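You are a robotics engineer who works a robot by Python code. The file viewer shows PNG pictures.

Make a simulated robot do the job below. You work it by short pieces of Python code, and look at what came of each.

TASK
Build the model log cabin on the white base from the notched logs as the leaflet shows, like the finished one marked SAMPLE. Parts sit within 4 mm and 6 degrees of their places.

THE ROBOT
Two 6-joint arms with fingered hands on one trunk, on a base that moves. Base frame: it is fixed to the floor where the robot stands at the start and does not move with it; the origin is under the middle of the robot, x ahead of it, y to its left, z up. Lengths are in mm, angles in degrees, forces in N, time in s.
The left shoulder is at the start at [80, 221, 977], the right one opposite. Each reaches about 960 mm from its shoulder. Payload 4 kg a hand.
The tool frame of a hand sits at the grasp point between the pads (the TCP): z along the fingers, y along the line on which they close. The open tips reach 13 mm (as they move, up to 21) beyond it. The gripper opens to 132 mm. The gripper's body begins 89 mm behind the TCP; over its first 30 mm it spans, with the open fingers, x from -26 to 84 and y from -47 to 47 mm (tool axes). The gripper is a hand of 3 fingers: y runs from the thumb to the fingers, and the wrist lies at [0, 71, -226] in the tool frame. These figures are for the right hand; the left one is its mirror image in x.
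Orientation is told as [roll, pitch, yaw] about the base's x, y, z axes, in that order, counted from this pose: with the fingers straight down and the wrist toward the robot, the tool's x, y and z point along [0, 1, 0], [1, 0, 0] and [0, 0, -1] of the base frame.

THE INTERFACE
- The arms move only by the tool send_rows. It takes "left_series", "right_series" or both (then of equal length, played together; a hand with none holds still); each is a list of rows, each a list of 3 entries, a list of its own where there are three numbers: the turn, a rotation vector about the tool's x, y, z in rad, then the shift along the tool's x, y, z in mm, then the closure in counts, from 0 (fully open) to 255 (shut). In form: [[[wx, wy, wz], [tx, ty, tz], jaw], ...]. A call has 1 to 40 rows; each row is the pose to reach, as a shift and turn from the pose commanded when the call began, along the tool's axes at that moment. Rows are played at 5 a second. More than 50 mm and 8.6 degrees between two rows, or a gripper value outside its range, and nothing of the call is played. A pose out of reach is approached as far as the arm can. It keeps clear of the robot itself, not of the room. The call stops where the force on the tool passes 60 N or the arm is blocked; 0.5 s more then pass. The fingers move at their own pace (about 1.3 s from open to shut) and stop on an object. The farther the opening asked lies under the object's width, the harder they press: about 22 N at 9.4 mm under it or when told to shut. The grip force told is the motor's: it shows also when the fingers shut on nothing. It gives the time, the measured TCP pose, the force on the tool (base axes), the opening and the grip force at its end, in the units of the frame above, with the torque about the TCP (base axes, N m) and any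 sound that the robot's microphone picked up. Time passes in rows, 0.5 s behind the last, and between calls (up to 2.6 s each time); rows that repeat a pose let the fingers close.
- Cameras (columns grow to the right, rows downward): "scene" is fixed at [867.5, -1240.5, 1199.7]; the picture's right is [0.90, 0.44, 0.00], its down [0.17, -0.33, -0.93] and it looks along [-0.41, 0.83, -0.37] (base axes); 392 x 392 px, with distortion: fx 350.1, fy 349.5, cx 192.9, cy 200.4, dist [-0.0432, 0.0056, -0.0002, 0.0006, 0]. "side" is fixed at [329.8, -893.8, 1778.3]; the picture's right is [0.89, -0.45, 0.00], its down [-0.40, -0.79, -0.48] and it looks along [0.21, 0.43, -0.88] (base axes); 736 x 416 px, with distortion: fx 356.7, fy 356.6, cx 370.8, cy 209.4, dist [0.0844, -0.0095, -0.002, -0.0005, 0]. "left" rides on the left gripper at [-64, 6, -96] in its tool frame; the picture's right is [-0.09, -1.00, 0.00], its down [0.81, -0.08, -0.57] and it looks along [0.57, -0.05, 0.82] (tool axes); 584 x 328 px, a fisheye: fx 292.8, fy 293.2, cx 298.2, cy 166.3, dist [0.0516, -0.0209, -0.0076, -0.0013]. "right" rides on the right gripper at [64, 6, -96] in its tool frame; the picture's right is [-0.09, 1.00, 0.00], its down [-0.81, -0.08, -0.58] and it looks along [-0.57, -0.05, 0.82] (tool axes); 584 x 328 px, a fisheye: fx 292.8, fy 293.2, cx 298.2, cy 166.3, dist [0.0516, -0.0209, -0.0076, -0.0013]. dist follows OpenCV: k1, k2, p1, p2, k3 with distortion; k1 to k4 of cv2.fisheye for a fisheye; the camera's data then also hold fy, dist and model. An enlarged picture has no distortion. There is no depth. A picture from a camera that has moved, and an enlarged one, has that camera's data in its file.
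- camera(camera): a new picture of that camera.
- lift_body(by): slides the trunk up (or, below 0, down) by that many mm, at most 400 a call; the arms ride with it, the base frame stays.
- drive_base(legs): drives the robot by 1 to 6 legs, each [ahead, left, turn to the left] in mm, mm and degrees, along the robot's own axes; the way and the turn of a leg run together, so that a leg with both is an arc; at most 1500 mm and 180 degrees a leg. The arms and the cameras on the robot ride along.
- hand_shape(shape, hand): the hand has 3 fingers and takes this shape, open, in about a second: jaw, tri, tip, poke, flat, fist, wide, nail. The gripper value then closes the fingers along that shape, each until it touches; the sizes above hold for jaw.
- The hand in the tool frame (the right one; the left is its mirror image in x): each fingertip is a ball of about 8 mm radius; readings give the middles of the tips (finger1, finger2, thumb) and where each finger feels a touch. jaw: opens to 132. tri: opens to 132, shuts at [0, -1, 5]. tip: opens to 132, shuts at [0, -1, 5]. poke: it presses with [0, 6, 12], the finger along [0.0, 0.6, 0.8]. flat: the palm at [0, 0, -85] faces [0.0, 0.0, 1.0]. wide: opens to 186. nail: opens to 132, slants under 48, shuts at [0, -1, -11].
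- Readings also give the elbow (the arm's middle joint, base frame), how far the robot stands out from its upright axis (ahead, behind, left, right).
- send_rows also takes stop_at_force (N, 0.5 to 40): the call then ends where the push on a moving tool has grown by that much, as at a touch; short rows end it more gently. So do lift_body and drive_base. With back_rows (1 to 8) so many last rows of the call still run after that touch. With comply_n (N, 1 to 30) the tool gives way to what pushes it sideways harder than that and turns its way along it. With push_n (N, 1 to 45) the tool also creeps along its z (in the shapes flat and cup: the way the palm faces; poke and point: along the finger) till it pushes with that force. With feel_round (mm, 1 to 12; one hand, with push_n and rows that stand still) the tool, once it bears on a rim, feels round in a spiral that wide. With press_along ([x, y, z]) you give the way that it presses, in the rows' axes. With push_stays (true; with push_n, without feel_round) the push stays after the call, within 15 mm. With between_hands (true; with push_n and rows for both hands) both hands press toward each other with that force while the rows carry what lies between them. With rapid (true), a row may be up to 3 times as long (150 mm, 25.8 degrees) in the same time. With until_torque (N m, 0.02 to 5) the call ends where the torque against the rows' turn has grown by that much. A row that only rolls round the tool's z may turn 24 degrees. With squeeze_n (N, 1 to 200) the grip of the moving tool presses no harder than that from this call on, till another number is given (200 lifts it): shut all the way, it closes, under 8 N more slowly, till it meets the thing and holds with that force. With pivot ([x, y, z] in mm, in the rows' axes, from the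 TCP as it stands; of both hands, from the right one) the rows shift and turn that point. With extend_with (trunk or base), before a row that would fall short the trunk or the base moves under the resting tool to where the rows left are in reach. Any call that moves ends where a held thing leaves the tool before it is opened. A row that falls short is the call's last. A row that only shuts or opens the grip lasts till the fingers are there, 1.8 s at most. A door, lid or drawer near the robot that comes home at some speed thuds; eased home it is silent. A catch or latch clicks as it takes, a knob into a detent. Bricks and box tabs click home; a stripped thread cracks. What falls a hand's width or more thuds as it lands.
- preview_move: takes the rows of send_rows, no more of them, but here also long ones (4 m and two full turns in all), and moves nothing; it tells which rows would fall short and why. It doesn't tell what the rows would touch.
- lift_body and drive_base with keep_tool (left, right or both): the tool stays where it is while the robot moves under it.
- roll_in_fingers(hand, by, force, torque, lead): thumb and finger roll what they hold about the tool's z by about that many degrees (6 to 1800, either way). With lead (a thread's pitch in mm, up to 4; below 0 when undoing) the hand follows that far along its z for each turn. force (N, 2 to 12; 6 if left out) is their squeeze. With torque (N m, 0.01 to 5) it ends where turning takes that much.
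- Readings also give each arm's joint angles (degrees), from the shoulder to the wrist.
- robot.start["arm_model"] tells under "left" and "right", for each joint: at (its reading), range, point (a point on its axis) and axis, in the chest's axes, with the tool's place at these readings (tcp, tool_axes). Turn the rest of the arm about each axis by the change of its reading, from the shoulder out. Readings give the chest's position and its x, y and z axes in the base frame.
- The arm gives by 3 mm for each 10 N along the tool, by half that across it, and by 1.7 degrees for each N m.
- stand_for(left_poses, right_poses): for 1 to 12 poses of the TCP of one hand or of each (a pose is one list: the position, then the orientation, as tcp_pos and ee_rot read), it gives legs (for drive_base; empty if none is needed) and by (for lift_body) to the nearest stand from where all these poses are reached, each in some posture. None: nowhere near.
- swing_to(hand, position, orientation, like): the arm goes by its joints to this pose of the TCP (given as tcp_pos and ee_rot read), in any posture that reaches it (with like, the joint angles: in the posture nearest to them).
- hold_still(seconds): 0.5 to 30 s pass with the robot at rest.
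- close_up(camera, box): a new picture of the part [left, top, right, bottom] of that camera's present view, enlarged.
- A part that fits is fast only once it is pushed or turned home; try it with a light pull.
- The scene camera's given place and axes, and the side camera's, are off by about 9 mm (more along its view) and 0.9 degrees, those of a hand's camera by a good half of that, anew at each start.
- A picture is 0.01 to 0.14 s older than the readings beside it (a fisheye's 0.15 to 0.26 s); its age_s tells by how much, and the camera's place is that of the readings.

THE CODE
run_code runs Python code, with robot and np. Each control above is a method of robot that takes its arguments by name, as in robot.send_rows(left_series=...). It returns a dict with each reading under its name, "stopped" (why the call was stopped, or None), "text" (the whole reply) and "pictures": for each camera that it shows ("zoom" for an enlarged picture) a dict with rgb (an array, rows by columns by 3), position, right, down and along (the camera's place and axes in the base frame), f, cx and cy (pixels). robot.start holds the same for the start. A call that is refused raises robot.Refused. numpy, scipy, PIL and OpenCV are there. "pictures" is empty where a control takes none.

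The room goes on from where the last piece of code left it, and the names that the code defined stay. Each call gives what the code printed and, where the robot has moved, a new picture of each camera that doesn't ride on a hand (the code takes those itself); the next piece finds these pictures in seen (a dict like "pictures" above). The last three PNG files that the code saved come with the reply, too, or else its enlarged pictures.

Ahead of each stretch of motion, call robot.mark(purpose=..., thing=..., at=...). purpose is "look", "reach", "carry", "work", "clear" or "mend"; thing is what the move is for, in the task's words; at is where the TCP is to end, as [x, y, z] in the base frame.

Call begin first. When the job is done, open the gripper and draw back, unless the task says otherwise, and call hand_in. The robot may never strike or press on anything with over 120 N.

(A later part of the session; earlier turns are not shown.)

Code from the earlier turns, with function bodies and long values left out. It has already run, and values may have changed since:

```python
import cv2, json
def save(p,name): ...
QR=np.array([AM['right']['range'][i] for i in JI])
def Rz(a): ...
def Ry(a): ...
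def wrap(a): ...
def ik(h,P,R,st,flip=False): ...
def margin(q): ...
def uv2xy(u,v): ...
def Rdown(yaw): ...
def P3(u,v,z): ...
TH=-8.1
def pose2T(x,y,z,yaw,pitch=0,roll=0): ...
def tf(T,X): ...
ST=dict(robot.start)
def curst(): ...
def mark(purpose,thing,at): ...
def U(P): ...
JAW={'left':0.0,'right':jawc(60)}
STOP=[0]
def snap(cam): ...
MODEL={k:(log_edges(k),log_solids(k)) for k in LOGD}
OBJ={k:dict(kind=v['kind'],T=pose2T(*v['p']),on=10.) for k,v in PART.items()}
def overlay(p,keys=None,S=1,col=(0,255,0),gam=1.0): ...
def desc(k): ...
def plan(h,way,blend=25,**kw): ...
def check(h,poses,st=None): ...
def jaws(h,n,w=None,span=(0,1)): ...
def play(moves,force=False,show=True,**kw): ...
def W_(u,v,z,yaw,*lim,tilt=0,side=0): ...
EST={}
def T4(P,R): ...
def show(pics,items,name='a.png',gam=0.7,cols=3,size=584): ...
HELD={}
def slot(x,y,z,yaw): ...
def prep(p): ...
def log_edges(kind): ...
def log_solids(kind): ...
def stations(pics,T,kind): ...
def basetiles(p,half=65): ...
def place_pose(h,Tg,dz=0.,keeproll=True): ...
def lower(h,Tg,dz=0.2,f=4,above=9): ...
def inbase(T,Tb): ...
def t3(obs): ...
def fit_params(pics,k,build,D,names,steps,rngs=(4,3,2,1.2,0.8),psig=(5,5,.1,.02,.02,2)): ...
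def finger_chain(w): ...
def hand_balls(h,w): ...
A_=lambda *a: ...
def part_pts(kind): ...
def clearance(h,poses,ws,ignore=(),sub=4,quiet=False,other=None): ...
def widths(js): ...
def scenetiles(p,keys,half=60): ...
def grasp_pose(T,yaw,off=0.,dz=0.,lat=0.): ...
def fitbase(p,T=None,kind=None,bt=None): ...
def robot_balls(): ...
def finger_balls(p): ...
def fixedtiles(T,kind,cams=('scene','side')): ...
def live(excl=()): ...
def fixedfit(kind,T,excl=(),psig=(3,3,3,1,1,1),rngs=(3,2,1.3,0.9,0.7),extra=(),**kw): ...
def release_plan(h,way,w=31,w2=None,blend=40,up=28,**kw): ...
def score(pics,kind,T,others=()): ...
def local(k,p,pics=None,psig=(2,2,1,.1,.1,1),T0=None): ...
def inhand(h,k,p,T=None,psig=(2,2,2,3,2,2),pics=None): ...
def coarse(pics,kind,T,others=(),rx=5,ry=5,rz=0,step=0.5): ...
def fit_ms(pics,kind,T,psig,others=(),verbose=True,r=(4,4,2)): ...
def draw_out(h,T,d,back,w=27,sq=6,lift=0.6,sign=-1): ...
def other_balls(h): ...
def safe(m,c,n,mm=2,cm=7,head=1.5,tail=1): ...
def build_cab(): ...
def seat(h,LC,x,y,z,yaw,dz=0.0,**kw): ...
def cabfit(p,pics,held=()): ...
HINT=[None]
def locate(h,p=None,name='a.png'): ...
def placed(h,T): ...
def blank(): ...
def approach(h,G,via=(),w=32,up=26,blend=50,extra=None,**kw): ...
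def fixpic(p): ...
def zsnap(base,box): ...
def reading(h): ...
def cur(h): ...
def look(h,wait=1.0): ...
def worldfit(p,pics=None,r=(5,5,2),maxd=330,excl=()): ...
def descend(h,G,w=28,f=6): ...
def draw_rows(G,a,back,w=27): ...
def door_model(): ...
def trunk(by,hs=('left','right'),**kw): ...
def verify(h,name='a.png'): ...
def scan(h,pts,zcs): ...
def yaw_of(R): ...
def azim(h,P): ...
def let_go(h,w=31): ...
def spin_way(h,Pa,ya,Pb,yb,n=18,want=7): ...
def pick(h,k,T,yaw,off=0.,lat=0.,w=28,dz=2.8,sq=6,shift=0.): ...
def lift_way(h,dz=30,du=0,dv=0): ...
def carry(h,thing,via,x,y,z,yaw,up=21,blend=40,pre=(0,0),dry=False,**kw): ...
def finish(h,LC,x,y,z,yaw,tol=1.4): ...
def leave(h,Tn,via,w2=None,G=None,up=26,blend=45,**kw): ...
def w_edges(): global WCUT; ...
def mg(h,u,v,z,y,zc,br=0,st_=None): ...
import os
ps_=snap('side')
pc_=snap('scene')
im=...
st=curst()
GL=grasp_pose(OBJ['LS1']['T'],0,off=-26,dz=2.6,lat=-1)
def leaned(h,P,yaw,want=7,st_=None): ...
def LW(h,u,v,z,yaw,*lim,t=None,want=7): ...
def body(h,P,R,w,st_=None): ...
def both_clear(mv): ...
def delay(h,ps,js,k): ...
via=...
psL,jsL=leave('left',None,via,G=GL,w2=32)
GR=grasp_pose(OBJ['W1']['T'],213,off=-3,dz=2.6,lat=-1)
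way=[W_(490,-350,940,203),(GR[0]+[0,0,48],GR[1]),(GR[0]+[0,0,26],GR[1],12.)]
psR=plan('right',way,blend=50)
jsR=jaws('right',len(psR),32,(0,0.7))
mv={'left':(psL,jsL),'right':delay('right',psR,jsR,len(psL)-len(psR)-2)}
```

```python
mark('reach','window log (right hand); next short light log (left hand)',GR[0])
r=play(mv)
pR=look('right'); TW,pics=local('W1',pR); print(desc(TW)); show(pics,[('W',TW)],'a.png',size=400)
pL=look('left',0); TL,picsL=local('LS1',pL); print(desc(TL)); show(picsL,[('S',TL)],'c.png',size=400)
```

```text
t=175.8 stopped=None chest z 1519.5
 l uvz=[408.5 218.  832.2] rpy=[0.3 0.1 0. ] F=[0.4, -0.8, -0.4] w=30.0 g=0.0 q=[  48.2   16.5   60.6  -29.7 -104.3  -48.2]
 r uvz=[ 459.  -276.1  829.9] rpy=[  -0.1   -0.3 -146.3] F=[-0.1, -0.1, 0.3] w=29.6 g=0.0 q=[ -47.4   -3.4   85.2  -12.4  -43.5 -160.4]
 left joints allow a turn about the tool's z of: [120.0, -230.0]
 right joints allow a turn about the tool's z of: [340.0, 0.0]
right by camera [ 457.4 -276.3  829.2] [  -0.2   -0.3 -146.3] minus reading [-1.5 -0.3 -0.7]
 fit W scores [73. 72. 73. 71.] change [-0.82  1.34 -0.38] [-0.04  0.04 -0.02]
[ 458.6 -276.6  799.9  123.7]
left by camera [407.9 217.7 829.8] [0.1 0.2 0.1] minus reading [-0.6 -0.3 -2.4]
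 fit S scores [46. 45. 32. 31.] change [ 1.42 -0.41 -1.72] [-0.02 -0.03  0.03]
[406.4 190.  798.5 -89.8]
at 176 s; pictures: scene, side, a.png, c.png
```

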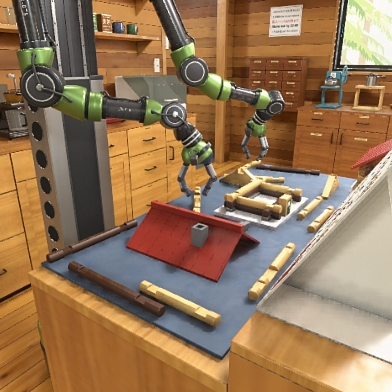

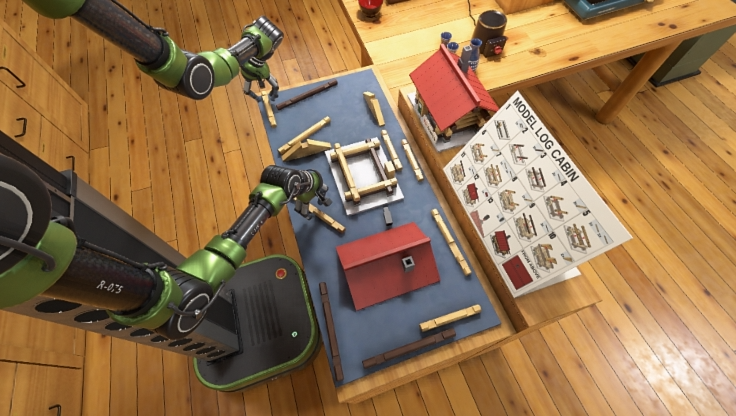

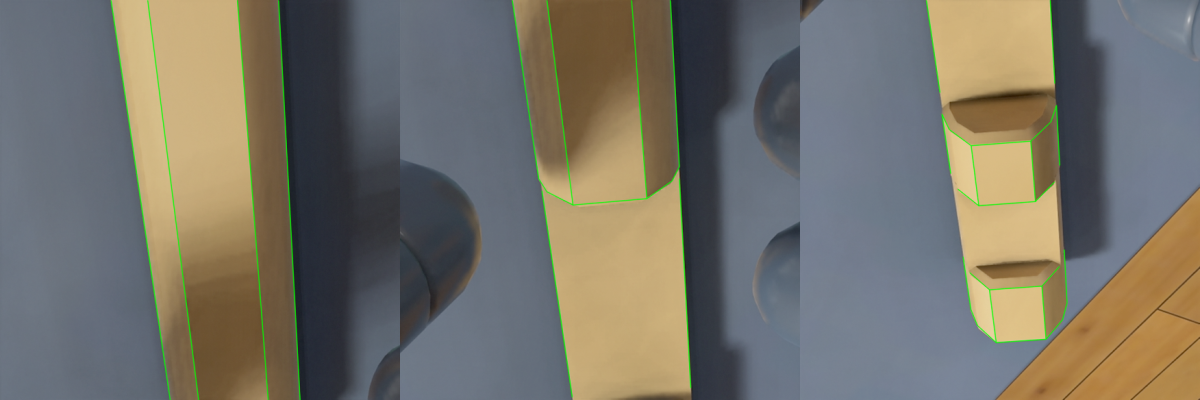

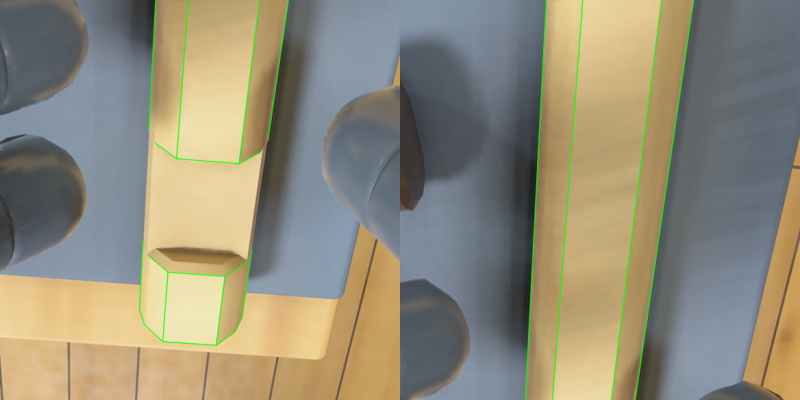

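```python
def pick2(items,sq=6):
    mv={};Gs={}
    for h,(k,T,yaw,off,lat,w,dz) in items.items():
        G=grasp_pose(T,yaw,off=off,dz=dz,lat=-1+lat); ps,js=descend(h,G,w); mv[h]=(ps+[G],js+[js[-1]]); Gs[h]=G
    n=max(len(m[0]) for m in mv.values())
    for h,(ps,js) in mv.items():
        G=Gs[h]; e=n-len(ps); mv[h]=(ps+[G]*e+[(G[0]+[0,0,0.2],G[1])],js+[js[-1]]*e+[255.])
    r=play(mv,squeeze_n=sq,stop_at_force=7); out={}; ims=[]
    assert r['stopped'] is None
    for i,(h,(k,T,yaw,off,lat,w,dz)) in enumerate(items.items()):
        assert 13<ST[h+'_grip_width']<21 and ST[h+'_gripper_force']>3.5,'no good grip'
        p=look(h,1.0 if i==0 else 0); OBJ[k]['live']=False
        X=np.linalg.inv(T4(*Gs[h]))@T; X[1,3]=0
        Tn,pics=inhand(h,k,p,T4(*p['tcp'])@X,psig=(2,3,1,3,.3,2)); show(pics,[(OBJ[k]['kind'],Tn)],'ac'[i]+'.png',size=250); out[h]=Tn
    return out
mark('reach','window log (right hand); short light log (left hand)',grasp_pose(TW,213,off=-3,dz=2.8)[0])
o=pick2({'right':('W1',TW,213,-3,0,28,2.8),'left':('LS1',TL,0,-26,0,28,2.8)})
```

```text
right: 8 rows, min margin 11.1 at row 0, last 12.2, min elbow 78, max joint step 1
left: 9 rows, min margin 11.5 at row 0, last 16.5, min elbow 51, max joint step 1
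t=179.1 stopped=None chest z 1519.5
 r uvz=[ 460.7 -280.8  802.6] rpy=[   0.4    0.  -145.8] F=[0.0, 0.1, -0.2] w=16.4 g=5.9 q=[ -46.8   -2.4   79.5  -13.4  -38.3 -160.1]
 l uvz=[407.  217.9 802.7] rpy=[0.3 0.1 0. ] F=[0.3, -0.4, 2.7] w=16.0 g=5.9 q=[ 48.2  18.5  52.7 -29.1 -99.1 -45.4]
 left_touch: [[-11.6, 12.1, 7.8], [12.2, 10.7, 5.5], [1.0, -9.2, 4.1]]
 right_touch: [[12.1, 11.2, 4.4], [-10.9, 9.9, 4.9], [-0.3, -9.6, 3.9]]
 left joints allow a turn about the tool's z of: [120.0, -230.0]
 right joints allow a turn about the tool's z of: [340.0, 0.0]
right by camera [ 460.8 -280.4  803.4] [   0.4    0.1 -145.8] minus reading [0.2 0.4 0.8]
 fit W scores [69. 69. 69. 69.] change [1.86 0.51 0.38] [-1.3  -0.18 -0.88]
 in hand: centre [-4.86  0.51  2.42] axis [-57.29  -0.88  -0.16] up [  0.14   1.33 -57.28]
left by camera [406.4 218.4 801.4] [0.1 0.1 0. ] minus reading [-0.6  0.5 -1.3]
 fit S scores [49. 49. 49. 49.] change [ 0.8  -0.17  0.36] [-0.63 -0.13 -0.81]
 in hand: centre [-26.8   -0.17   2.43] axis [-57.29  -0.81  -0.16] up [  0.15   0.65 -57.3 ]
at 179 s; pictures: scene, side, a.png, c.png
```

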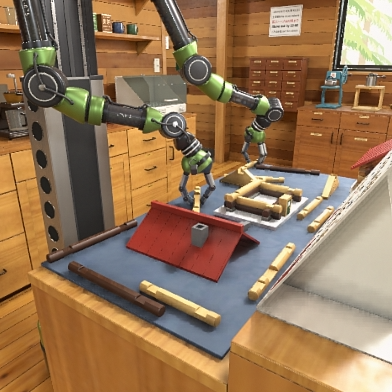

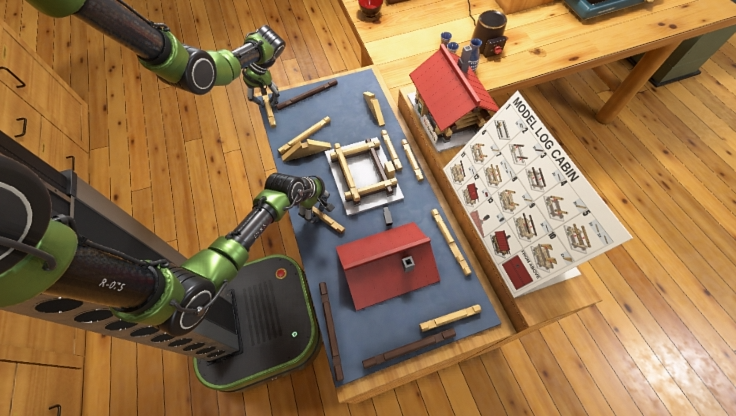

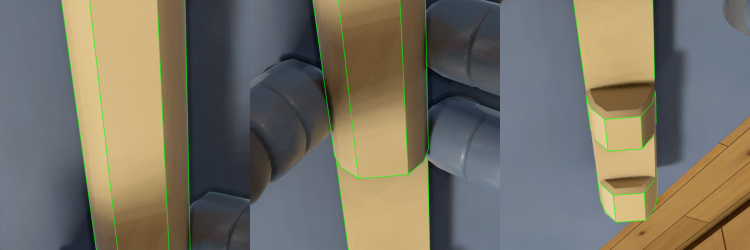

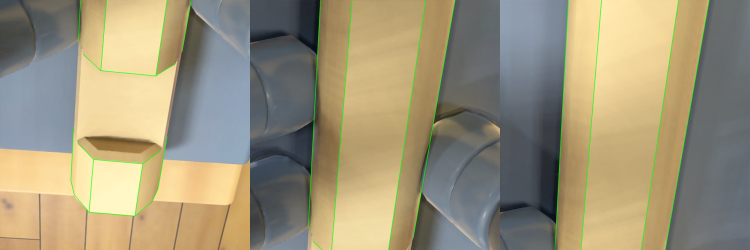

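```python
import contextlib
@contextlib.contextmanager
def pretend(dz=0,poses=None):
    """evaluate as if the trunk had moved by dz and the hands stood at poses"""
    sv=(list(ST['chest position']),dict(EST),list(ST['left_elbow']),list(ST['right_elbow']))
    c={h:cur(h) for h in('left','right')}
    ST['chest position']=[sv[0][0],sv[0][1],sv[0][2]+dz]
    for h in c:
        P,R=(poses or {}).get(h,(c[h][0]+[0,0,dz],c[h][1]))[:2]; EST[h]=(STOP[0],P,R)
        s=ik(h,P,R,curst())
        if s is not None: ST[h+'_elbow']=list(s[1])
    try: yield
    finally:
        ST['chest position']=sv[0]; EST.clear(); EST.update(sv[1]); ST['left_elbow'],ST['right_elbow']=sv[2],sv[3]
st=curst()
PW=place_pose('right',slot(55,0,40.3,90)); PS=place_pose('left',slot(0,80,50.3,180)); print(U(PW[0]),yaw_of(PW[1]),U(PS[0]),yaw_of(PS[1]))
for zc in(1450,1430,1420,1410,1400,1380):
    print(zc,[mg('right',*U(PW[0])+[0,0,dz],yaw_of(PW[1]),zc,-1) for dz in(0,25)],[mg('left',*U(PS[0])+[0,0,dz],yaw_of(PS[1]),zc) for dz in(0,25,50)],'LS6',[mg('right',712,-704,z,y,zc) for z,y in((803,89),(830,89))],'rwall',[mg('right',640,-269,z,90,zc) for z in(855,880)])
with pretend(-100,{'right':PW,'left':W_(600,60,900,-70)}): clearance('right',[PW],16.5); clearance('right',[PW],27)
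OBJ['tmp']=dict(kind='W',T=slot(55,0,40.3,90))
with pretend(-100,{'left':PS}): clearance('left',[PS],16.5); clearance('left',[PS],27)
del OBJ['tmp']
print(ST['left_fingertips'],ST['right_fingertips'])
```

```text
[ 696.1 -194.1  844.9] 180.6516182506883 [ 667.7 -108.9  855. ] -89.41494476790726
1450 [np.float64(4.1), np.float64(10.8)] [20.3, 17.0, 13.8] LS6 [np.float64(10.1), np.float64(16.1)] rwall [np.float64(2.2), 9.3]
1430 [np.float64(9.7), np.float64(14.6)] [17.6, 14.5, 11.4] LS6 [np.float64(14.7), np.float64(19.7)] rwall [np.float64(8.2), 5.5]
1420 [np.float64(11.8), np.float64(16.3)] [16.3, 13.2, 10.2] LS6 [np.float64(16.7), np.float64(21.3)] rwall [8.3, 3.7]
1410 [np.float64(13.7), np.float64(17.8)] [15.1, 12.0, 9.1] LS6 [np.float64(18.5), np.float64(22.7)] rwall [6.4, 2.1]
1400 [np.float64(15.5), np.float64(19.2)] [13.8, 10.8, 7.9] LS6 [np.float64(20.2), np.float64(24.1)] rwall [4.6, 0.5]
1380 [np.float64(18.5), np.float64(21.7)] [11.4, 8.5, 5.6] LS6 [np.float64(23.2), 25.3] rwall [1.3, -2.4]
 clear: held-LS2_ -5.5@0.0, held-LS5_ -5.5@0.0, held-DL2_ -0.5@0.0, held-door 2.9@0.0, hand-door 3.3@0.0
 clear: held-LS2_ -5.5@0.0, held-LS5_ -5.5@0.0, held-DL2_ -0.5@0.0, held-door 2.9@0.0, hand-door 3.4@0.0
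 clear: held-tmp -5.5@0.0, held-LL2_ -5.5@0.0, held-LS2_ -0.5@0.0, hand-tmp -0.0@0.0, hand-LS2_ 4.6@0.0
 clear: held-tmp -5.5@0.0, held-LL2_ -5.5@0.0, held-LS2_ -0.5@0.0, hand-tmp -0.1@0.0, hand-LS2_ 8.5@0.0
[[-11.1, 16.0, 6.2], [11.8, 16.8, 4.9], [0.3, -15.6, 3.4]] [[12.4, 16.9, 4.0], [-11.5, 15.5, 5.3], [-1.1, -16.7, 4.4]]
at 179 s; pictures: none, as the robot has not moved
```

```python
DZ=-90
Pp=place_pose('right',slot(55-3,0,40.3,90),21-DZ)
psR=plan('right',[lift_way('right',30),W_(520,-250,905,206),(Pp[0]+[0,0,0],Pp[1])],blend=45); m=check('right',psR); c=clearance('right',psR,17); safe(m,c,len(psR),head=2.5)
psL=plan('left',[lift_way('left',30),LW('left',470,190,905,-35),LW('left',630,40,900-DZ,-85)],blend=45); m=check('left',psL); c=clearance('left',psL,17); safe(m,c,len(psL),head=2.5)
mv={'right':(psR,jaws('right',len(psR))),'left':(psL,jaws('left',len(psL)))}; both_clear(mv)
with pretend(DZ,{'right':(psR[-1][0]+[0,0,DZ],psR[-1][1]),'left':(psL[-1][0]+[0,0,DZ],psL[-1][1])}):
    clearance('right',[cur('right')],17); clearance('left',[cur('left')],17)
```

```text
right: 14 rows, min margin 10.3 at row 2, last 40.9, min elbow 47, max joint step 7
 clear: held-LS5_ 28.2@5.5
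left: 18 rows, min margin 10.6 at row 4, last 18.9, min elbow 51, max joint step 6
 clear: hand-DX1 1.9@0.0, held-DX1 12.5@3.8
 between the arms [228 224 217 201 184 173 175 176 168 151 129 105  84  66  53  45  39  38]
 clear: hand-door 6.4@0.0, held-door 8.4@0.0, held-LS2_ 10.5@0.0, held-LS5_ 10.5@0.0, held-DL2_ 20.5@0.0
 clear:
at 179 s; pictures: none, as the robot has not moved
```

```python
psL=plan('left',[lift_way('left',30),LW('left',470,195,905,-35),LW('left',630,65,905-DZ,-85)],blend=45); m=check('left',psL); c=clearance('left',psL,17); safe(m,c,len(psL),head=2.5)
mv={'right':(psR,jaws('right',len(psR))),'left':(psL,jaws('left',len(psL)))}; assert both_clear(mv)>40
mark('carry','window log to the front wall (left hand brings the next short log along)',PW[0])
r=play(mv); assert r['stopped'] is None
r=trunk(DZ+3)
LC=locate('right')
```

```text
left: 18 rows, min margin 10.8 at row 4, last 20.4, min elbow 51, max joint step 6
 clear: hand-DX1 1.9@0.0, held-DX1 12.6@3.8
 between the arms [228 224 217 202 185 174 176 177 171 157 138 117  98  83  72  64  59  58]
t=183.2 stopped=None chest z 1520.1
 r uvz=[ 695.5 -194.6  955.2] rpy=[  0.   -0.2 180.6] F=[-0.1, 0.2, -0.1] w=17.0 g=6.1 q=[ -39.4   36.8   49.8  -28.5  -56.9 -132. ]
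 l uvz=[629.5  65.1 996.5] rpy=[  0.2  -0.2 -84.7] F=[0.0, -0.3, -0.4] w=16.2 g=6.6 q=[  15.1   16.8   88.6  -39.4  -95.6 -106.9]
 left_touch: [[-10.9, 10.2, 4.8], [11.9, 11.1, 4.6], [0.1, -9.2, 5.0]]
 right_touch: [[11.9, 9.7, 4.9], [-10.6, 10.3, 4.7], [-0.4, -10.0, 4.3]]
 left joints allow a turn about the tool's z of: [60.0, -30.0]
 right joints allow a turn about the tool's z of: [40.0, -30.0]
t=184.9 stopped=None chest z 1431.0
 l uvz=[629.7  65.3 910.4] rpy=[  0.2  -0.2 -84.6] F=[0.1, -0.5, -1.5] w=16.2 g=6.2 q=[  15.1   16.8   88.6  -39.3  -95.6 -106.9]
 r uvz=[ 696.1 -194.8  869.1] rpy=[  0.   -0.2 180.6] F=[-0.2, -0.7, 0.0] w=17.0 g=5.8 q=[ -39.4   36.8   49.9  -28.4  -56.9 -132.1]
 left_touch: [[-11.1, 10.6, 4.9], [11.5, 11.3, 4.4], [0.1, -8.8, 4.2]]
 right_touch: [[11.7, 9.6, 4.7], [-10.9, 9.9, 4.5], [0.1, -10.3, 3.9]]
right by camera [ 694.6 -195.8  869.1] [  0.   -0.3 180.6] minus reading [-1.4 -1.  -0. ]
 fit W scores [71. 71. 71. 71.] change [ 0.09 -0.03  0.04] [0.9  0.02 0.17]
 in hand: centre [-4.95  0.48  2.38] axis [-57.3   -0.71  -0.14] up [  0.13   0.44 -57.3 ]
 fit W scores [194. 194. 195. 195.] change [ 1.89 -0.72 -0.22] [0.54 0.03 0.08]
 fixed cameras: in base frame [54.23  0.27 64.28] yaw 90.21 pitch 0.13 roll 0.44
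 cabin fit [212. 218. 211.] [-1.7 -1.5 -0.4]
 hand camera: in base frame [55.11  0.23 65.  ] yaw 90.25 pitch -0.02 roll -0.17
at 185 s; pictures: scene, side, a.png
```

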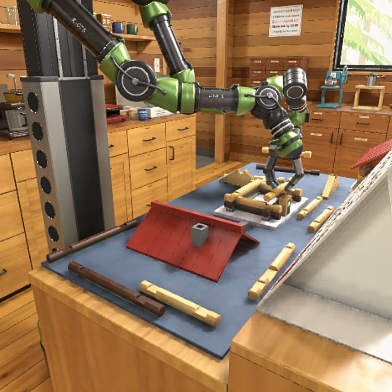

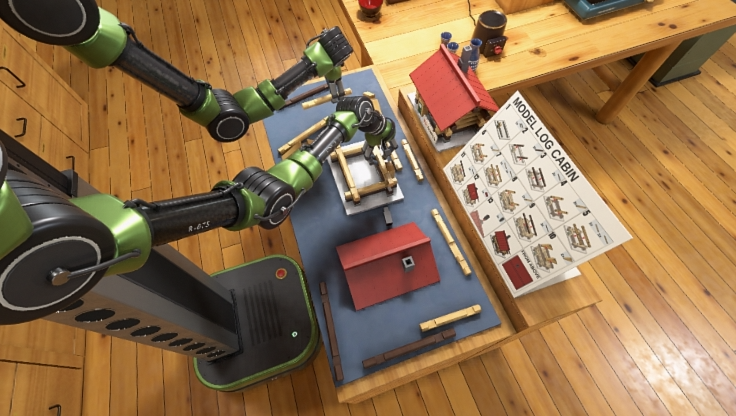

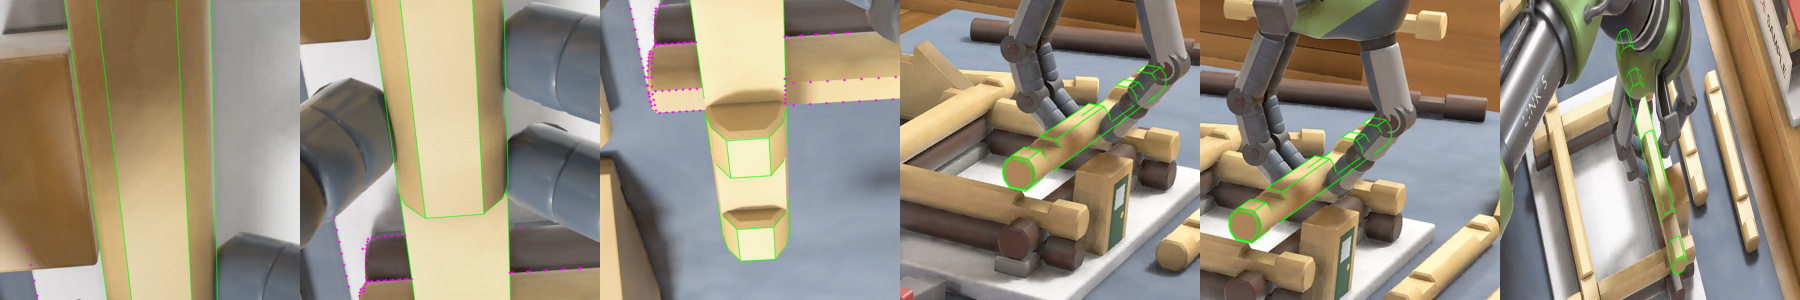

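```python
mark('carry','window log into the front wall',PW[0])
Tn=finish('right',LC,55,0,40.3,90)
```

```text
right: 8 rows, min margin 37.9 at row 7, last 37.9, min elbow 40, max joint step 1
goal [ 695.  -196.   844.9]
t=186.8 stopped=None chest z 1431.0
 r uvz=[ 695.3 -194.1  843.7] rpy=[  0.   0. 180.] F=[-0.5, -0.2, 0.1] w=17.0 g=6.1 q=[ -39.4   38.    43.5  -30.7  -52.5 -128.1]
 left_touch: [[-10.5, 9.9, 5.5], [12.4, 10.3, 5.3], [0.0, -9.1, 3.5]]
 right_touch: [[12.7, 10.4, 4.7], [-12.2, 10.2, 5.2], [0.2, -10.3, 4.0]]
 right joints allow a turn about the tool's z of: [30.0, -30.0]
right by camera [ 695.7 -196.2  845.1] [ -0.   -0.1 180.1] minus reading [ 0.5 -2.1  1.4]
 fit W scores [202. 202. 203. 202.] change [ 2.43  0.1  -0.29] [0.2  0.21 0.49]
 in base frame [54.58  0.45 40.26] yaw 90.14 pitch -0.03 roll -0.14
at 187 s; pictures: scene, side, a.png
```

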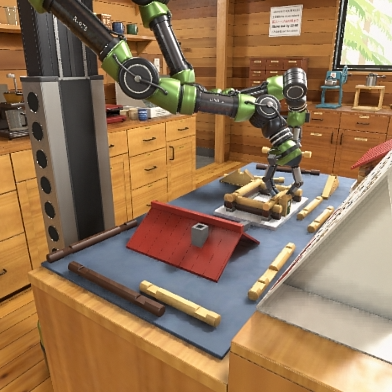

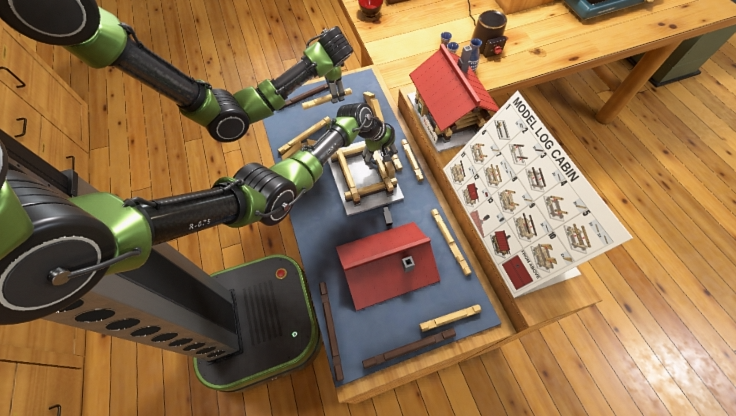

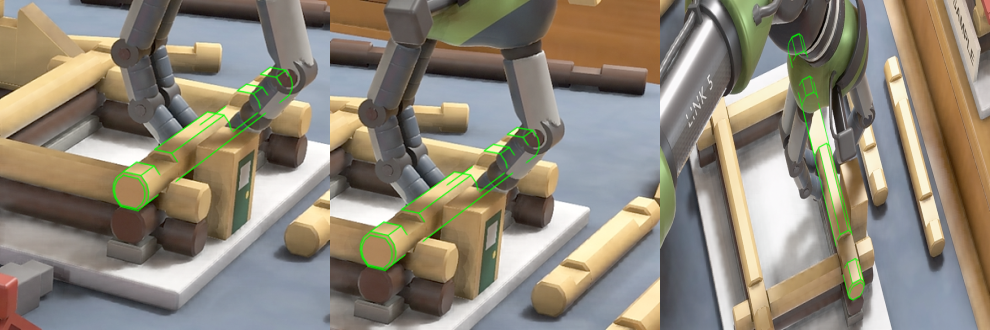

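```python
GR=grasp_pose(OBJ['LS6']['T'],90,off=21,dz=2.6,lat=-1); print(U(GR[0]),yaw_of(GR[1]))
psR,jsR=leave('right',Tn,[LW('right',705,-300,912,165),LW('right',725,-500,918,128),LW('right',732,-650,890,98)],G=GR,w2=32)
def carry_plan(h,via,x,y,z,yaw,up=21,blend=40,pre=(0,0),**kw):
    fl=0 if (cur(h)[1]@HELD[h][1][:3,:3])[2,2]>0 else 180
    Pp=place_pose(h,OBJ['base']['T']@pose2T(x+pre[0],y+pre[1],z,yaw,0,fl),up)
    ps=plan(h,list(via)+[(Pp[0]+[0,0,12],Pp[1]),(Pp[0],Pp[1],12.)],blend=blend); m=check(h,ps); c=clearance(h,ps,19); safe(m,c,len(ps),**kw)
    return ps,jaws(h,len(ps))
psL,jsL=carry_plan('left',[W_(660,-70,903,-89)],0,80,50.3,180)
mv={'right':(psR,jsR),'left':delay('left',psL,jsL,7)}; both_clear(mv)
```

```text
[ 733.4 -704.1  802.8] 88.77887924525068
right: 23 rows, min margin 27.2 at row 15, last 35.2, min elbow 40, max joint step 9
 clear: hand-door 1.0@0.0, hand-W1_ 4.3@0.0, hand-DL2_ 10.1@0.0, hand-LS6 14.9@23.0, hand-DX2 18.2@23.0
left: 10 rows, min margin 13.7 at row 5, last 15.2, min elbow 78, max joint step 5
 clear: held-W1_ 10.5@10.0, held-LL2_ 10.5@10.0, hand-W1_ 12.6@10.0, held-LS2_ 20.5@10.0, hand-LS2_ 21.0@10.0
 between the arms [ 67  67  67  65  64  80 113 142 160 164 155 153 164 190 225 262 286 296 300 301 301 302 302]
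at 187 s; pictures: none, as the robot has not moved
```

```python
PS=place_pose('left',slot(0,80,50.3,180))
mark('carry','short light log to the left wall (right hand lets go and reaches for the next one)',PS[0])
r=play(mv); assert r['stopped'] is None
LC=locate('left')
pR=look('right',0); T6,pics=local('LS6',pR); print(desc(T6)); show(pics,[('S',T6)],'c.png',size=330)
```

```text
t=193.2 stopped=None chest z 1432.1
 r uvz=[ 734.2 -702.8  828.4] rpy=[-0.3 -0.1 89.1] F=[0.1, 0.2, -0.1] w=30.8 g=0.1 q=[  5.9  33.4  48.8 -40.4 -80.4 -88.6]
 l uvz=[ 667.5 -111.3  877. ] rpy=[  0.2  -0.2 -89.6] F=[-0.2, 0.0, -0.1] w=14.3 g=5.8 q=[  -5.4   19.    79.7  -40.5 -100.2  -90.7]
 left_touch: [[-11.4, 10.5, 5.8], [12.0, 9.7, 5.0], [-0.5, -10.7, 5.1]]
 left joints allow a turn about the tool's z of: [80.0, -30.0]
 right joints allow a turn about the tool's z of: [30.0, -70.0]
left by camera [ 667.5 -110.3  875.7] [  0.1  -0.1 -89.7] minus reading [-0.   1.  -1.3]
 fit S scores [47. 47. 47. 46.] change [-0.33 -0.67 -1.78] [ 0.65  2.84 -0.07]
 in hand: centre [-26.46  -0.86   4.2 ] axis [-57.23  -0.89   2.68] up [ -2.68  -0.04 -57.24]
 fit S scores [220. 221. 114. 121.] change [ 0.71 -0.08  1.05] [-0.39  0.28  0.05]
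 fixed cameras: in base frame [-0.61 79.51 70.28] yaw 179.69 pitch -3.08 roll -0.28
 cabin fit [504. 503. 505.] [ 0.8  0.5 -0.3]
 hand camera: in base frame [-1.06 79.18 69.26] yaw 179.81 pitch -2.97 roll 0.31
right by camera [ 734.3 -703.2  828.7] [-0.3 -0.1 89.1] minus reading [ 0.1 -0.4  0.3]
 fit S scores [54. 54. 54. 54.] change [-0.13  1.57 -0.03] [-0.01  0.02 -0.01]
[ 712.3 -702.1  800.2   -1.2]
at 193 s; pictures: scene, side, a.png, c.png
```

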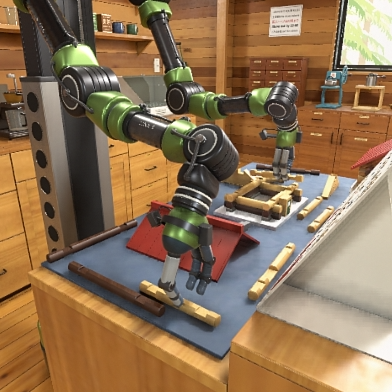

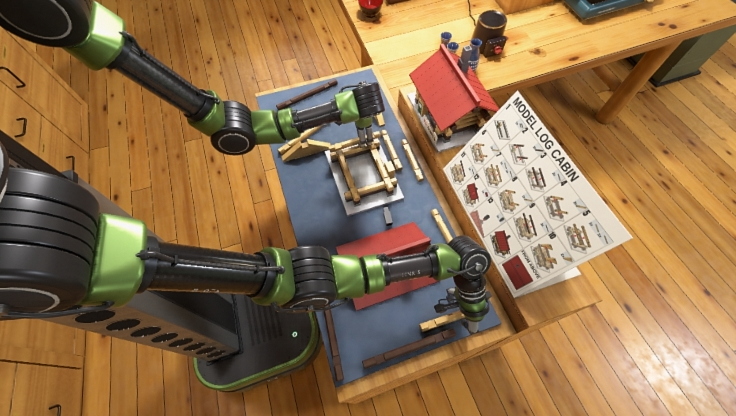

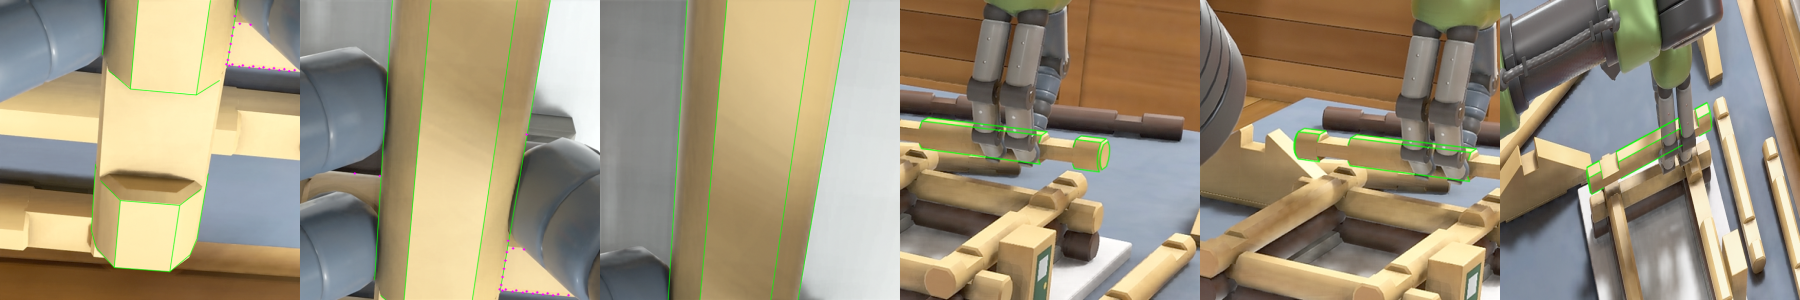

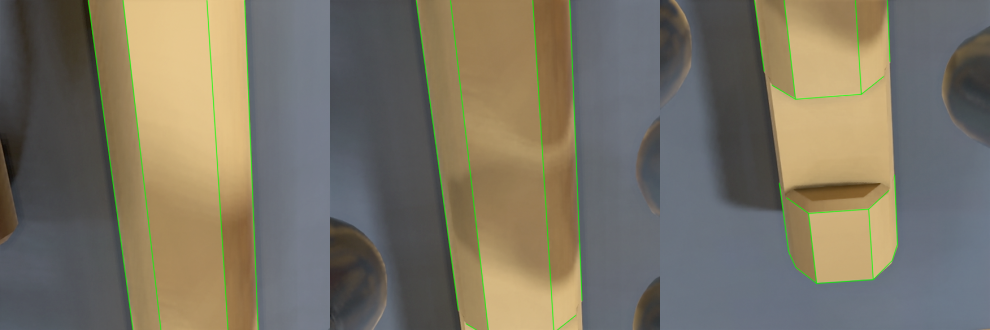

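```python
def seat_rows(h,LC,x,y,z,yaw,dz=0.,above=9):
    assert LC['gap']<1.7,'cameras disagree'
    D=LC['D']; a=np.degrees(np.arctan2(D[1,0],D[0,0])); assert abs(wrap(a-yaw))<10
    Tg=LC['Tb']@pose2T(x,y,z,yaw,0,0 if D[2,2]>0 else 180); Pf=place_pose(h,Tg,dz); Pa=place_pose(h,Tg,above)
    way=([(Pa[0],Pa[1],6.)] if cur(h)[0][2]>Pa[0][2]+2 else [])+[(Pf[0],Pf[1],3.5)]
    ps=plan(h,way,blend=4,a0=0.6,a1=0.4); check(h,ps); print('goal',U(Pf[0])); return ps,jaws(h,len(ps))
def pick_rows(h,T,yaw,off=0.,lat=0.,w=28,dz=2.8):
    G=grasp_pose(T,yaw,off=off,dz=dz,lat=-1+lat); ps,js=descend(h,G,w); return (ps+[G,(G[0]+[0,0,0.2],G[1])],js+[js[-1],255.]),G
def after_pick(h,k,T,G,name='c.png',wait=0):
    assert 13<ST[h+'_grip_width']<21 and ST[h+'_gripper_force']>3.5,'no good grip'
    p=look(h,wait); OBJ[k]['live']=False; X=np.linalg.inv(T4(*G))@T; X[1,3]=0
    Tn,pics=inhand(h,k,p,T4(*p['tcp'])@X,psig=(2,3,1,3,.3,2)); show(pics,[(OBJ[k]['kind'],Tn)],name,size=250); return Tn
def after_seat(h,x,y,z,yaw,tol=1.4):
    Tf=verify(h); D=np.linalg.inv(OBJ['base']['T'])@Tf
    assert np.abs(D[:2,3]-[x,y]).max()<tol and abs(D[2,3]-z)<1.3 and abs(D[2,0])<0.02,'not seated'
    a=np.degrees(np.arctan2(D[1,0],D[0,0])); return OBJ['base']['T']@pose2T(D[0,3],D[1,3],z,a,0,0 if D[2,2]>0 else 180)
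def level_held(h,frac=0.5):
    k,H=HELD[h]; a=np.degrees(np.arcsin(H[2,0]))*np.sign(H[0,0]); C=np.array([0,0,4.]); M=np.eye(4); M[:3,:3]=Ry(a*frac); M[:3,3]=C-M[:3,:3]@C
    HELD[h]=(k,M@H); print(' assumed in hand',HELD[h][1][:3,3],HELD[h][1][:3,0]*57.3)
level_held('left',0.5)
mL=seat_rows('left',LC,-0.3,80,50.3,180); mR,G6=pick_rows('right',T6,90,off=20)
mark('carry','short light log into the left wall (right hand grips the next one)',PS[0])
r=play({'left':mL,'right':mR},squeeze_n=6,stop_at_force=6)
Tn=after_seat('left',0,80,50.3,180)
if r['stopped'] is None: after_pick('right','LS6',T6,G6)
```

```text
assumed in hand [-26.5  -0.9   3.6] [-57.3  -0.9   1.3]
left: 7 rows, min margin 15.5 at row 0, last 17.2, min elbow 72, max joint step 2
goal [ 668.1 -109.6  854.6]
right: 8 rows, min margin 33.9 at row 7, last 33.9, min elbow 36, max joint step 2
t=196.3 stopped=None chest z 1432.1
 l uvz=[ 667.2 -109.4  855.3] rpy=[ -1.6  -0.1 -89.4] F=[-0.1, -0.5, 0.2] w=14.3 g=5.6 q=[ -5.3  20.1  74.6 -40.1 -98.5 -89.3]
 r uvz=[ 732.  -702.4  802.7] rpy=[ 0.3  0.1 88.6] F=[0.5, 0.0, 0.5] w=16.8 g=6.2 q=[  5.7  35.7  40.4 -41.4 -76.6 -84.3]
 left_touch: [[-10.8, 9.9, 6.6], [11.8, 9.9, 5.1], [0.0, -10.2, 4.9]]
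 right_touch: [[11.2, 10.3, 5.1], [-12.3, 9.6, 5.9], [0.1, -10.2, 4.0]]
 left joints allow a turn about the tool's z of: [80.0, -30.0]
 right joints allow a turn about the tool's z of: [20.0, -70.0]
left by camera [ 667.3 -110.7  855. ] [ -1.6   0.1 -89.6] minus reading [ 0.1 -1.3 -0.3]
 fit S scores [178. 177. 101.  96.] change [ 1.62 -1.02  0.32] [-0.44  0.24  0.31]
 in base frame [-1.78 80.01 50.28] yaw -179.98 pitch -0.0 roll -0.55
Traceback (most recent call last):
  File "code106", line 24, in <module>
    Tn=after_seat('left',0,80,50.3,180)
  File "code106", line 15, in after_seat
    assert np.abs(D[:2,3]-[x,y]).max()<tol and abs(D[2,3]-z)<1.3 and abs(D[2,0])<0.02,'not seated'
           ^^^^^^^^^^^^^^^^^^^^^^^^^^^^^^^^^^^^^^^^^^^^^^^^^^^^^^^^^^^^^^^^^^^^^^^^^^
AssertionError: not seated
at 196 s; pictures: scene, side, a.png
```

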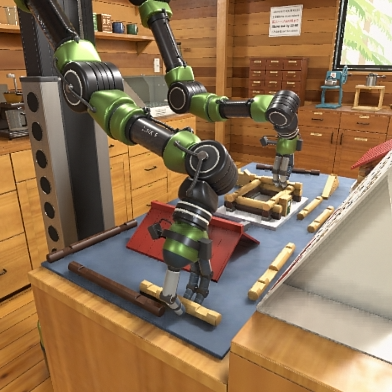

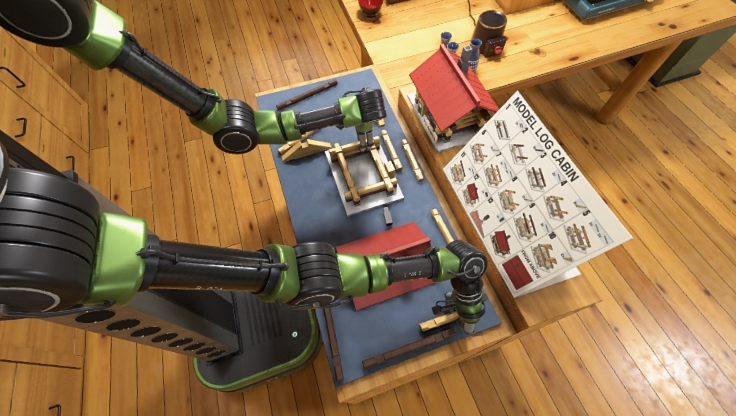

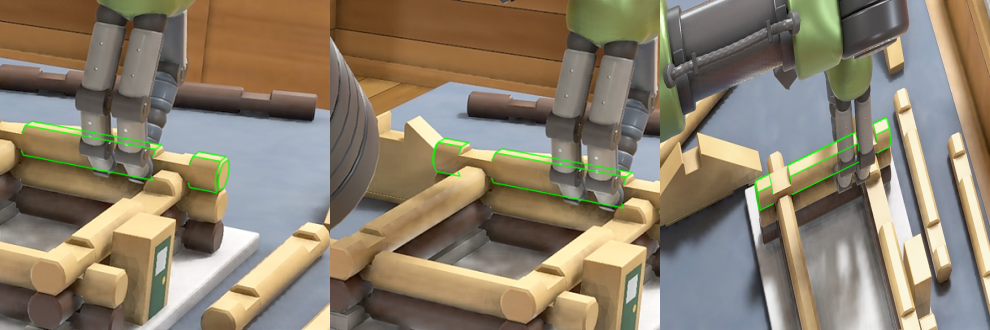

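```python
after_pick('right','LS6',T6,G6)
xs=sorted({round(abs(float(e[i][0])),1) for e in MODEL['S'][0] for i in(0,1)}); print(xs)
for k in('W1_','LL2_','LS2_','LS5_'):
    T=OBJ[k]['T']; kind=OBJ[k]['kind']; ft=fixedtiles(T,kind); Tf=fit_ms(ft,kind,T,(3,3,3,.5,.6,.4),live([k])+[('S',slot(-1.8,80,50.3,0))],r=(2,2,1),verbose=False); print(k,end=''); inbase(Tf,OBJ['base']['T'])
p=look('left',0); T,pics=inhand('left','LS1',p); HINT[0]=OBJ['base']['T']; Tc,allp=cabfit(p,pics,[('S',T)]); inbase(T,Tc)
show(pics,[('S',T)],'a.png',size=500)
```

```text
right by camera [ 732.1 -703.   803.2] [ 0.2  0.2 88.5] minus reading [ 0.1 -0.6  0.5]
 fit S scores [49. 49. 49. 49.] change [-0.19 -0.88  0.16] [-0.67 -0.27  1.2 ]
 in hand: centre [20.19 -0.88  2.63] axis [-57.29   1.2   -0.25] up [  0.26   0.67 -57.3 ]
[43.2, 66.8, 83.5, 85.0]
W1_ in base frame [54.32  0.08 40.26] yaw 90.47 pitch 0.01 roll 0.09
LL2_ in base frame [-55.44   0.21  40.26] yaw 90.62 pitch 0.02 roll 0.55
LS2_ in base frame [-0.58 79.33 30.64] yaw -179.76 pitch 0.09 roll 0.05
LS5_ in base frame [  0.43 -80.    30.15] yaw 0.16 pitch 0.07 roll 0.45
left by camera [ 667.3 -110.7  855. ] [ -1.6   0.1 -89.6] minus reading [ 0.1 -1.3 -0.3]
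 fit S scores [46. 46. 47. 46.] change [0.09 0.09 0.06] [-0.1   0.21  0.32]
 in hand: centre [-26.55  -0.77   3.52] axis [-57.28  -0.58   1.55] up [ -1.55   0.06 -57.28]
 cabin fit [352. 342. 182.] [ 1.2 -0.1 -0.1]
 in base frame [-0.79 79.08 49.98] yaw 179.71 pitch 0.24 roll -0.14
at 196 s; pictures: c.png, a.png
```

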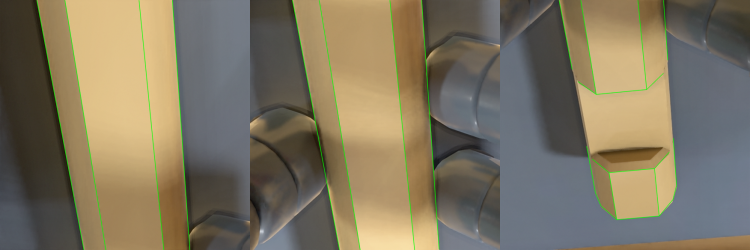

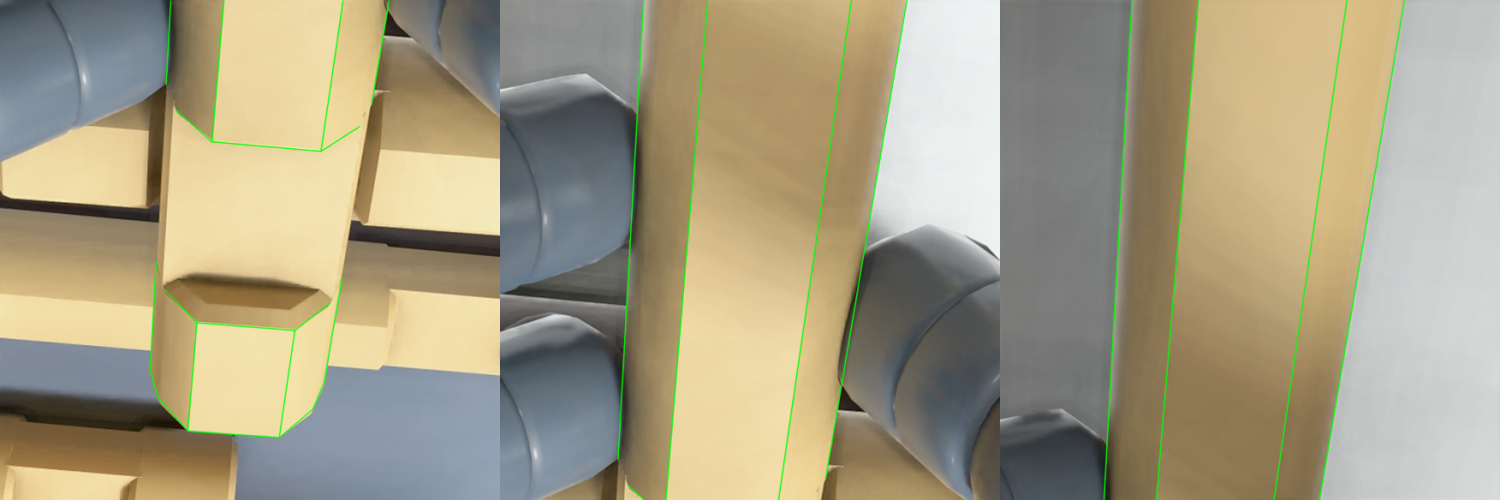

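```python
Tn=slot(-1.3,79.6,50.3,179.9); st=curst(); print(st)
def stand(v,u=82.6,hd=0,zc=1432):
    x,y=uv2xy(u,v); return (x,y,TH+hd,zc)
def q_(h,u,v,z,y,s,tilt=0,side=0):
    r=ik(h,*W_(u,v,z,y,tilt=tilt,side=side),s); return None if r is None else r[0].round().astype(int).tolist()
print('LL1 back from here')
for off in(0,-10,-20,-30,-40): print(off,q_('left',585.6,-189+off,865,-180,st),q_('left',585.6,-189+off,895,-180,st))
print('LL1 pick',q_('left',500,33,803,-66,st),q_('left',500,33,850,-66,st))
print('W2 pick',[q_('right',806,-502+o,803,182.5,st) for o in(40,50)])
for v in(-352,-300,-255):
    s=stand(v); print('stand',v,'front left',q_('left',696,-194,865,-180,s))
    for u in(450,550,650):
      for z in(1000,1100):
        Rr=Rz(TH)@np.array([[0,-1,0],[0,0,1],[-1,0,0.]]); Rl=Rz(TH)@np.array([[0,-1,0],[0,0,-1],[1,0,0.]])
        a=ik('right',P3(u,v,z+23),Rr,s); b=ik('left',P3(u,v,z-23),Rl,s)
        if v==-300: print(u,z,a and a[0].round(),b and b[0].round())
```

```text
(32.2, -360.0, -8.6, 1432.1)
LL1 back from here
0 [-9, -3, 106, -7, -63, -170] [-9, -3, 110, -6, -68, -170]
-10 [-10, -3, 105, -8, -63, -168] [-10, -3, 110, -7, -68, -169]
-20 [-12, -3, 105, -9, -63, -166] [-12, -2, 109, -9, -68, -167]
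-30 [-13, -3, 105, -10, -63, -165] [-13, -2, 109, -10, -68, -166]
-40 [-15, -2, 104, -11, -64, -163] [-15, -2, 109, -11, -68, -164]
LL1 pick [16, 0, 92, -40, -97, -84] [16, 0, 100, -41, -103, -89]
W2 pick [[-11, 41, 30, -10, -32, -165], [-12, 42, 28, -11, -31, -163]]
stand -352 front left [-8, 14, 85, -6, -59, -171]
stand -300 front left [-14, 15, 83, -10, -59, -164]
450 1000 [  1. -24. 112.  92. -51. 177.] [  1. -23. 103.  98. -52. 168.]
450 1100 [   1.  -25.  129.   79.  -53. -162.] [   1.  -25.  122.   85.  -52. -172.]
550 1000 [   1.   -9.  100.   89.  -51. -179.] [  1.  -8.  91.  96. -51. 171.]
550 1100 [   1.   -9.  116.   76.  -53. -158.] [   1.   -9.  109.   82.  -52. -167.]
650 1000 [  1.   6.  84.  90. -51. 180.] [  1.   8.  74.  97. -51. 169.]
650 1100 [   1.    7.  100.   77.  -53. -159.] [   1.    6.   93.   83.  -51. -169.]
stand -255 front left [-19, 17, 80, -14, -60, -158]
at 196 s; pictures: none, as the robot has not moved
```

```python
def m_(h,u,v,z,y,s,br=0):
    r=ik(h,*W_(u,v,z,y),s)
    if r is None or br*r[0][5]<0: return -99
    return int(min(margin(r[0]),(r[0][2]-20)/1.5))
tasks={'roof pick L':('left',609,-504,868,-90,-1),'roof lift L':('left',609,-504,920,-95,-1),'roof place L':('left',640,-191,955,-180,-1),'roof hover L':('left',640,-191,995,-180,-1),
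'W2 place L':('left',696,-194,865,-180,-1),'LS3 L':('left',763,-128,803,-181,-1),'LS3 R':('right',763,-128,803,179,-1),'LS4 R':('right',802,-191,803,178,-1),'rwall R':('right',640,-269,880,90,-1),'rwall+ R':('right',640,-269,905,90,-1),'lwall R':('right',640,-109,890,90,-1),'lwall L':('left',640,-109,900,-90,-1),
'G1 L A':('left',769,72,835,182,1),'G1 place L A':('left',640,-109,945,90,1),'G1 R':('right',769,72,835,182,-1),'G2 L':('left',488,-39,835,-90,-1),'G2 rwall L':('left',640,-269,945,-90,-1),'G2 lwall L':('left',640,-109,945,-90,-1),'G1 rwall R':('right',640,-269,945,90,-1),
'DX1 L':('left',559,217,803,-77,-1),'back L':('left',585,-189,885,-180,-1),'DX2 R':('right',581,-737,803,89,-1),'DX3 R':('right',405,-625,803,-5,0),'DX3 R B':('right',405,-625,803,175,-1),'DX3 R A':('right',405,-625,803,175,1),'ridge R':('right',640,-189,945,180,-1),'DX3 L':('left',405,-625,803,-185,-1)}
zcs=(1200,1300,1370,1430,1500,1580)
for v in(-352,-320,-290):
    print('stand',v,zcs)
    for n,(h,u,vv,z,y,br) in tasks.items(): print(f'  {n:14s}',[m_(h,u,vv,z,y,stand(v,zc=zc),br) for zc in zcs])
```

```text
stand -352 (1200, 1300, 1370, 1430, 1500, 1580)
  roof pick L    [-22, -12, -2, 4, -99, -99]
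  roof lift L    [-24, -15, -7, 0, -1, -99]
  roof place L   [-3, -2, -1, 0, 0, 2]
  roof hover L   [-4, -2, -1, 0, 0, 1]
  W2 place L     [-2, -1, 0, 0, 2, 5]
  LS3 L          [-99, -99, -99, -99, -99, -99]
  LS3 R          [4, -99, -99, -99, -99, -99]
  LS4 R          [8, -99, -99, -99, -99, -99]
  rwall R        [-21, -12, -4, 5, -99, -99]
  rwall+ R       [-23, -15, -7, 0, 6, -99]
  lwall R        [-99, -99, -99, -99, -99, -99]
  lwall L        [-12, -3, 3, 10, 19, 25]
  G1 L A         [8, 11, 14, 17, -99, -99]
  G1 place L A   [-18, -10, -3, 2, 10, 21]
  G1 R           [-99, -99, -99, -99, -99, -99]
  G2 L           [-8, 4, 13, 21, 30, 36]
  G2 rwall L     [-23, -16, -9, -3, 4, 16]
  G2 lwall L     [-15, -7, -1, 5, 13, 24]
  G1 rwall R     [-26, -18, -11, -4, 5, -99]
  DX1 L          [12, 24, 33, 31, 18, -99]
  back L         [-2, 0, 0, 1, 3, 5]
  DX2 R          [3, 15, 24, 32, 31, 12]
  DX3 R          [-56, -38, -26, -16, -5, 9]
  DX3 R B        [-99, -99, -99, -99, -99, -99]
  DX3 R A        [-5, 1, 3, 5, 8, 13]
  ridge R        [13, 24, 31, 35, 28, 15]
  DX3 L          [15, 27, 35, 27, 13, -99]
stand -320 (1200, 1300, 1370, 1430, 1500, 1580)
  roof pick L    [-20, -9, 2, -99, -99, -99]
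  roof lift L    [-22, -13, -5, 5, -99, -99]
  roof place L   [-1, 0, 2, 3, 5, 8]
  roof hover L   [-2, 0, 1, 2, 4, 6]
  W2 place L     [0, 2, 3, 5, 7, 12]
  LS3 L          [-6, -5, -5, -5, -3, -99]
  LS3 R          [15, -99, -99, -99, -99, -99]
  LS4 R          [16, -99, -99, -99, -99, -99]
  rwall R        [-21, -12, -4, 3, 8, -99]
  rwall+ R       [-23, -15, -7, 0, 11, -99]
  lwall R        [-14, 0, -99, -99, -99, -99]
  lwall L        [-14, -5, 1, 8, 17, 24]
  G1 L A         [5, 7, 10, 13, 4, -99]
  G1 place L A   [-16, -8, -1, 4, 12, 23]
  G1 R           [-99, -99, -99, -99, -99, -99]
  G2 L           [-10, 1, 10, 18, 26, 36]
  G2 rwall L     [-24, -17, -11, -4, 3, 15]
  G2 lwall L     [-17, -9, -3, 3, 11, 22]
  G1 rwall R     [-26, -19, -12, -5, 4, 1]
  DX1 L          [9, 21, 30, 34, 22, -99]
  back L         [0, 3, 5, 6, 9, 13]
  DX2 R          [5, 18, 26, 34, 30, 10]
  DX3 R          [-54, -37, -26, -16, -4, 10]
  DX3 R B        [-99, -99, -99, -99, -99, -99]
  DX3 R A        [-3, 9, 14, 17, 21, 31]
  ridge R        [11, 22, 28, 32, 33, 21]
  DX3 L          [17, 28, 30, 20, -99, -99]
stand -290 (1200, 1300, 1370, 1430, 1500, 1580)
  roof pick L    [-17, -4, -99, -99, -99, -99]
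  roof lift L    [-20, -10, 0, -99, -99, -99]
  roof place L   [0, 3, 5, 7, 9, 12]
  roof hover L   [-2, 2, 4, 6, 8, 11]
  W2 place L     [2, 5, 7, 9, 12, 18]
  LS3 L          [-3, -2, -1, 0, 3, -99]
  LS3 R          [21, 7, -99, -99, -99, -99]
  LS4 R          [21, 8, -99, -99, -99, -99]
  rwall R        [-21, -12, -5, 2, 14, -99]
  rwall+ R       [-23, -15, -8, 0, 9, -99]
  lwall R        [-18, -6, -1, -99, -99, -99]
  lwall L        [-16, -7, 0, 6, 15, 23]
  G1 L A         [2, 4, 6, 9, 8, -99]
  G1 place L A   [-15, -6, 0, 6, 15, 25]
  G1 R           [-99, -99, -99, -99, -99, -99]
  G2 L           [-13, -1, 7, 14, 23, 34]
  G2 rwall L     [-25, -18, -11, -5, 3, 16]
  G2 lwall L     [-19, -11, -5, 1, 9, 20]
  G1 rwall R     [-26, -19, -12, -5, 3, 11]
  DX1 L          [6, 18, 27, 35, 25, -99]
  back L         [3, 6, 9, 11, 14, 19]
  DX2 R          [8, 20, 29, 37, 28, 7]
  DX3 R          [-51, -36, -25, -15, -3, 10]
  DX3 R B        [-99, -99, -99, -99, -99, -99]
  DX3 R A        [-1, 10, 21, 26, 32, 41]
  ridge R        [10, 21, 25, 29, 34, 25]
  DX3 L          [19, 30, 23, 12, -99, -99]
at 196 s; pictures: none, as the robot has not moved
```

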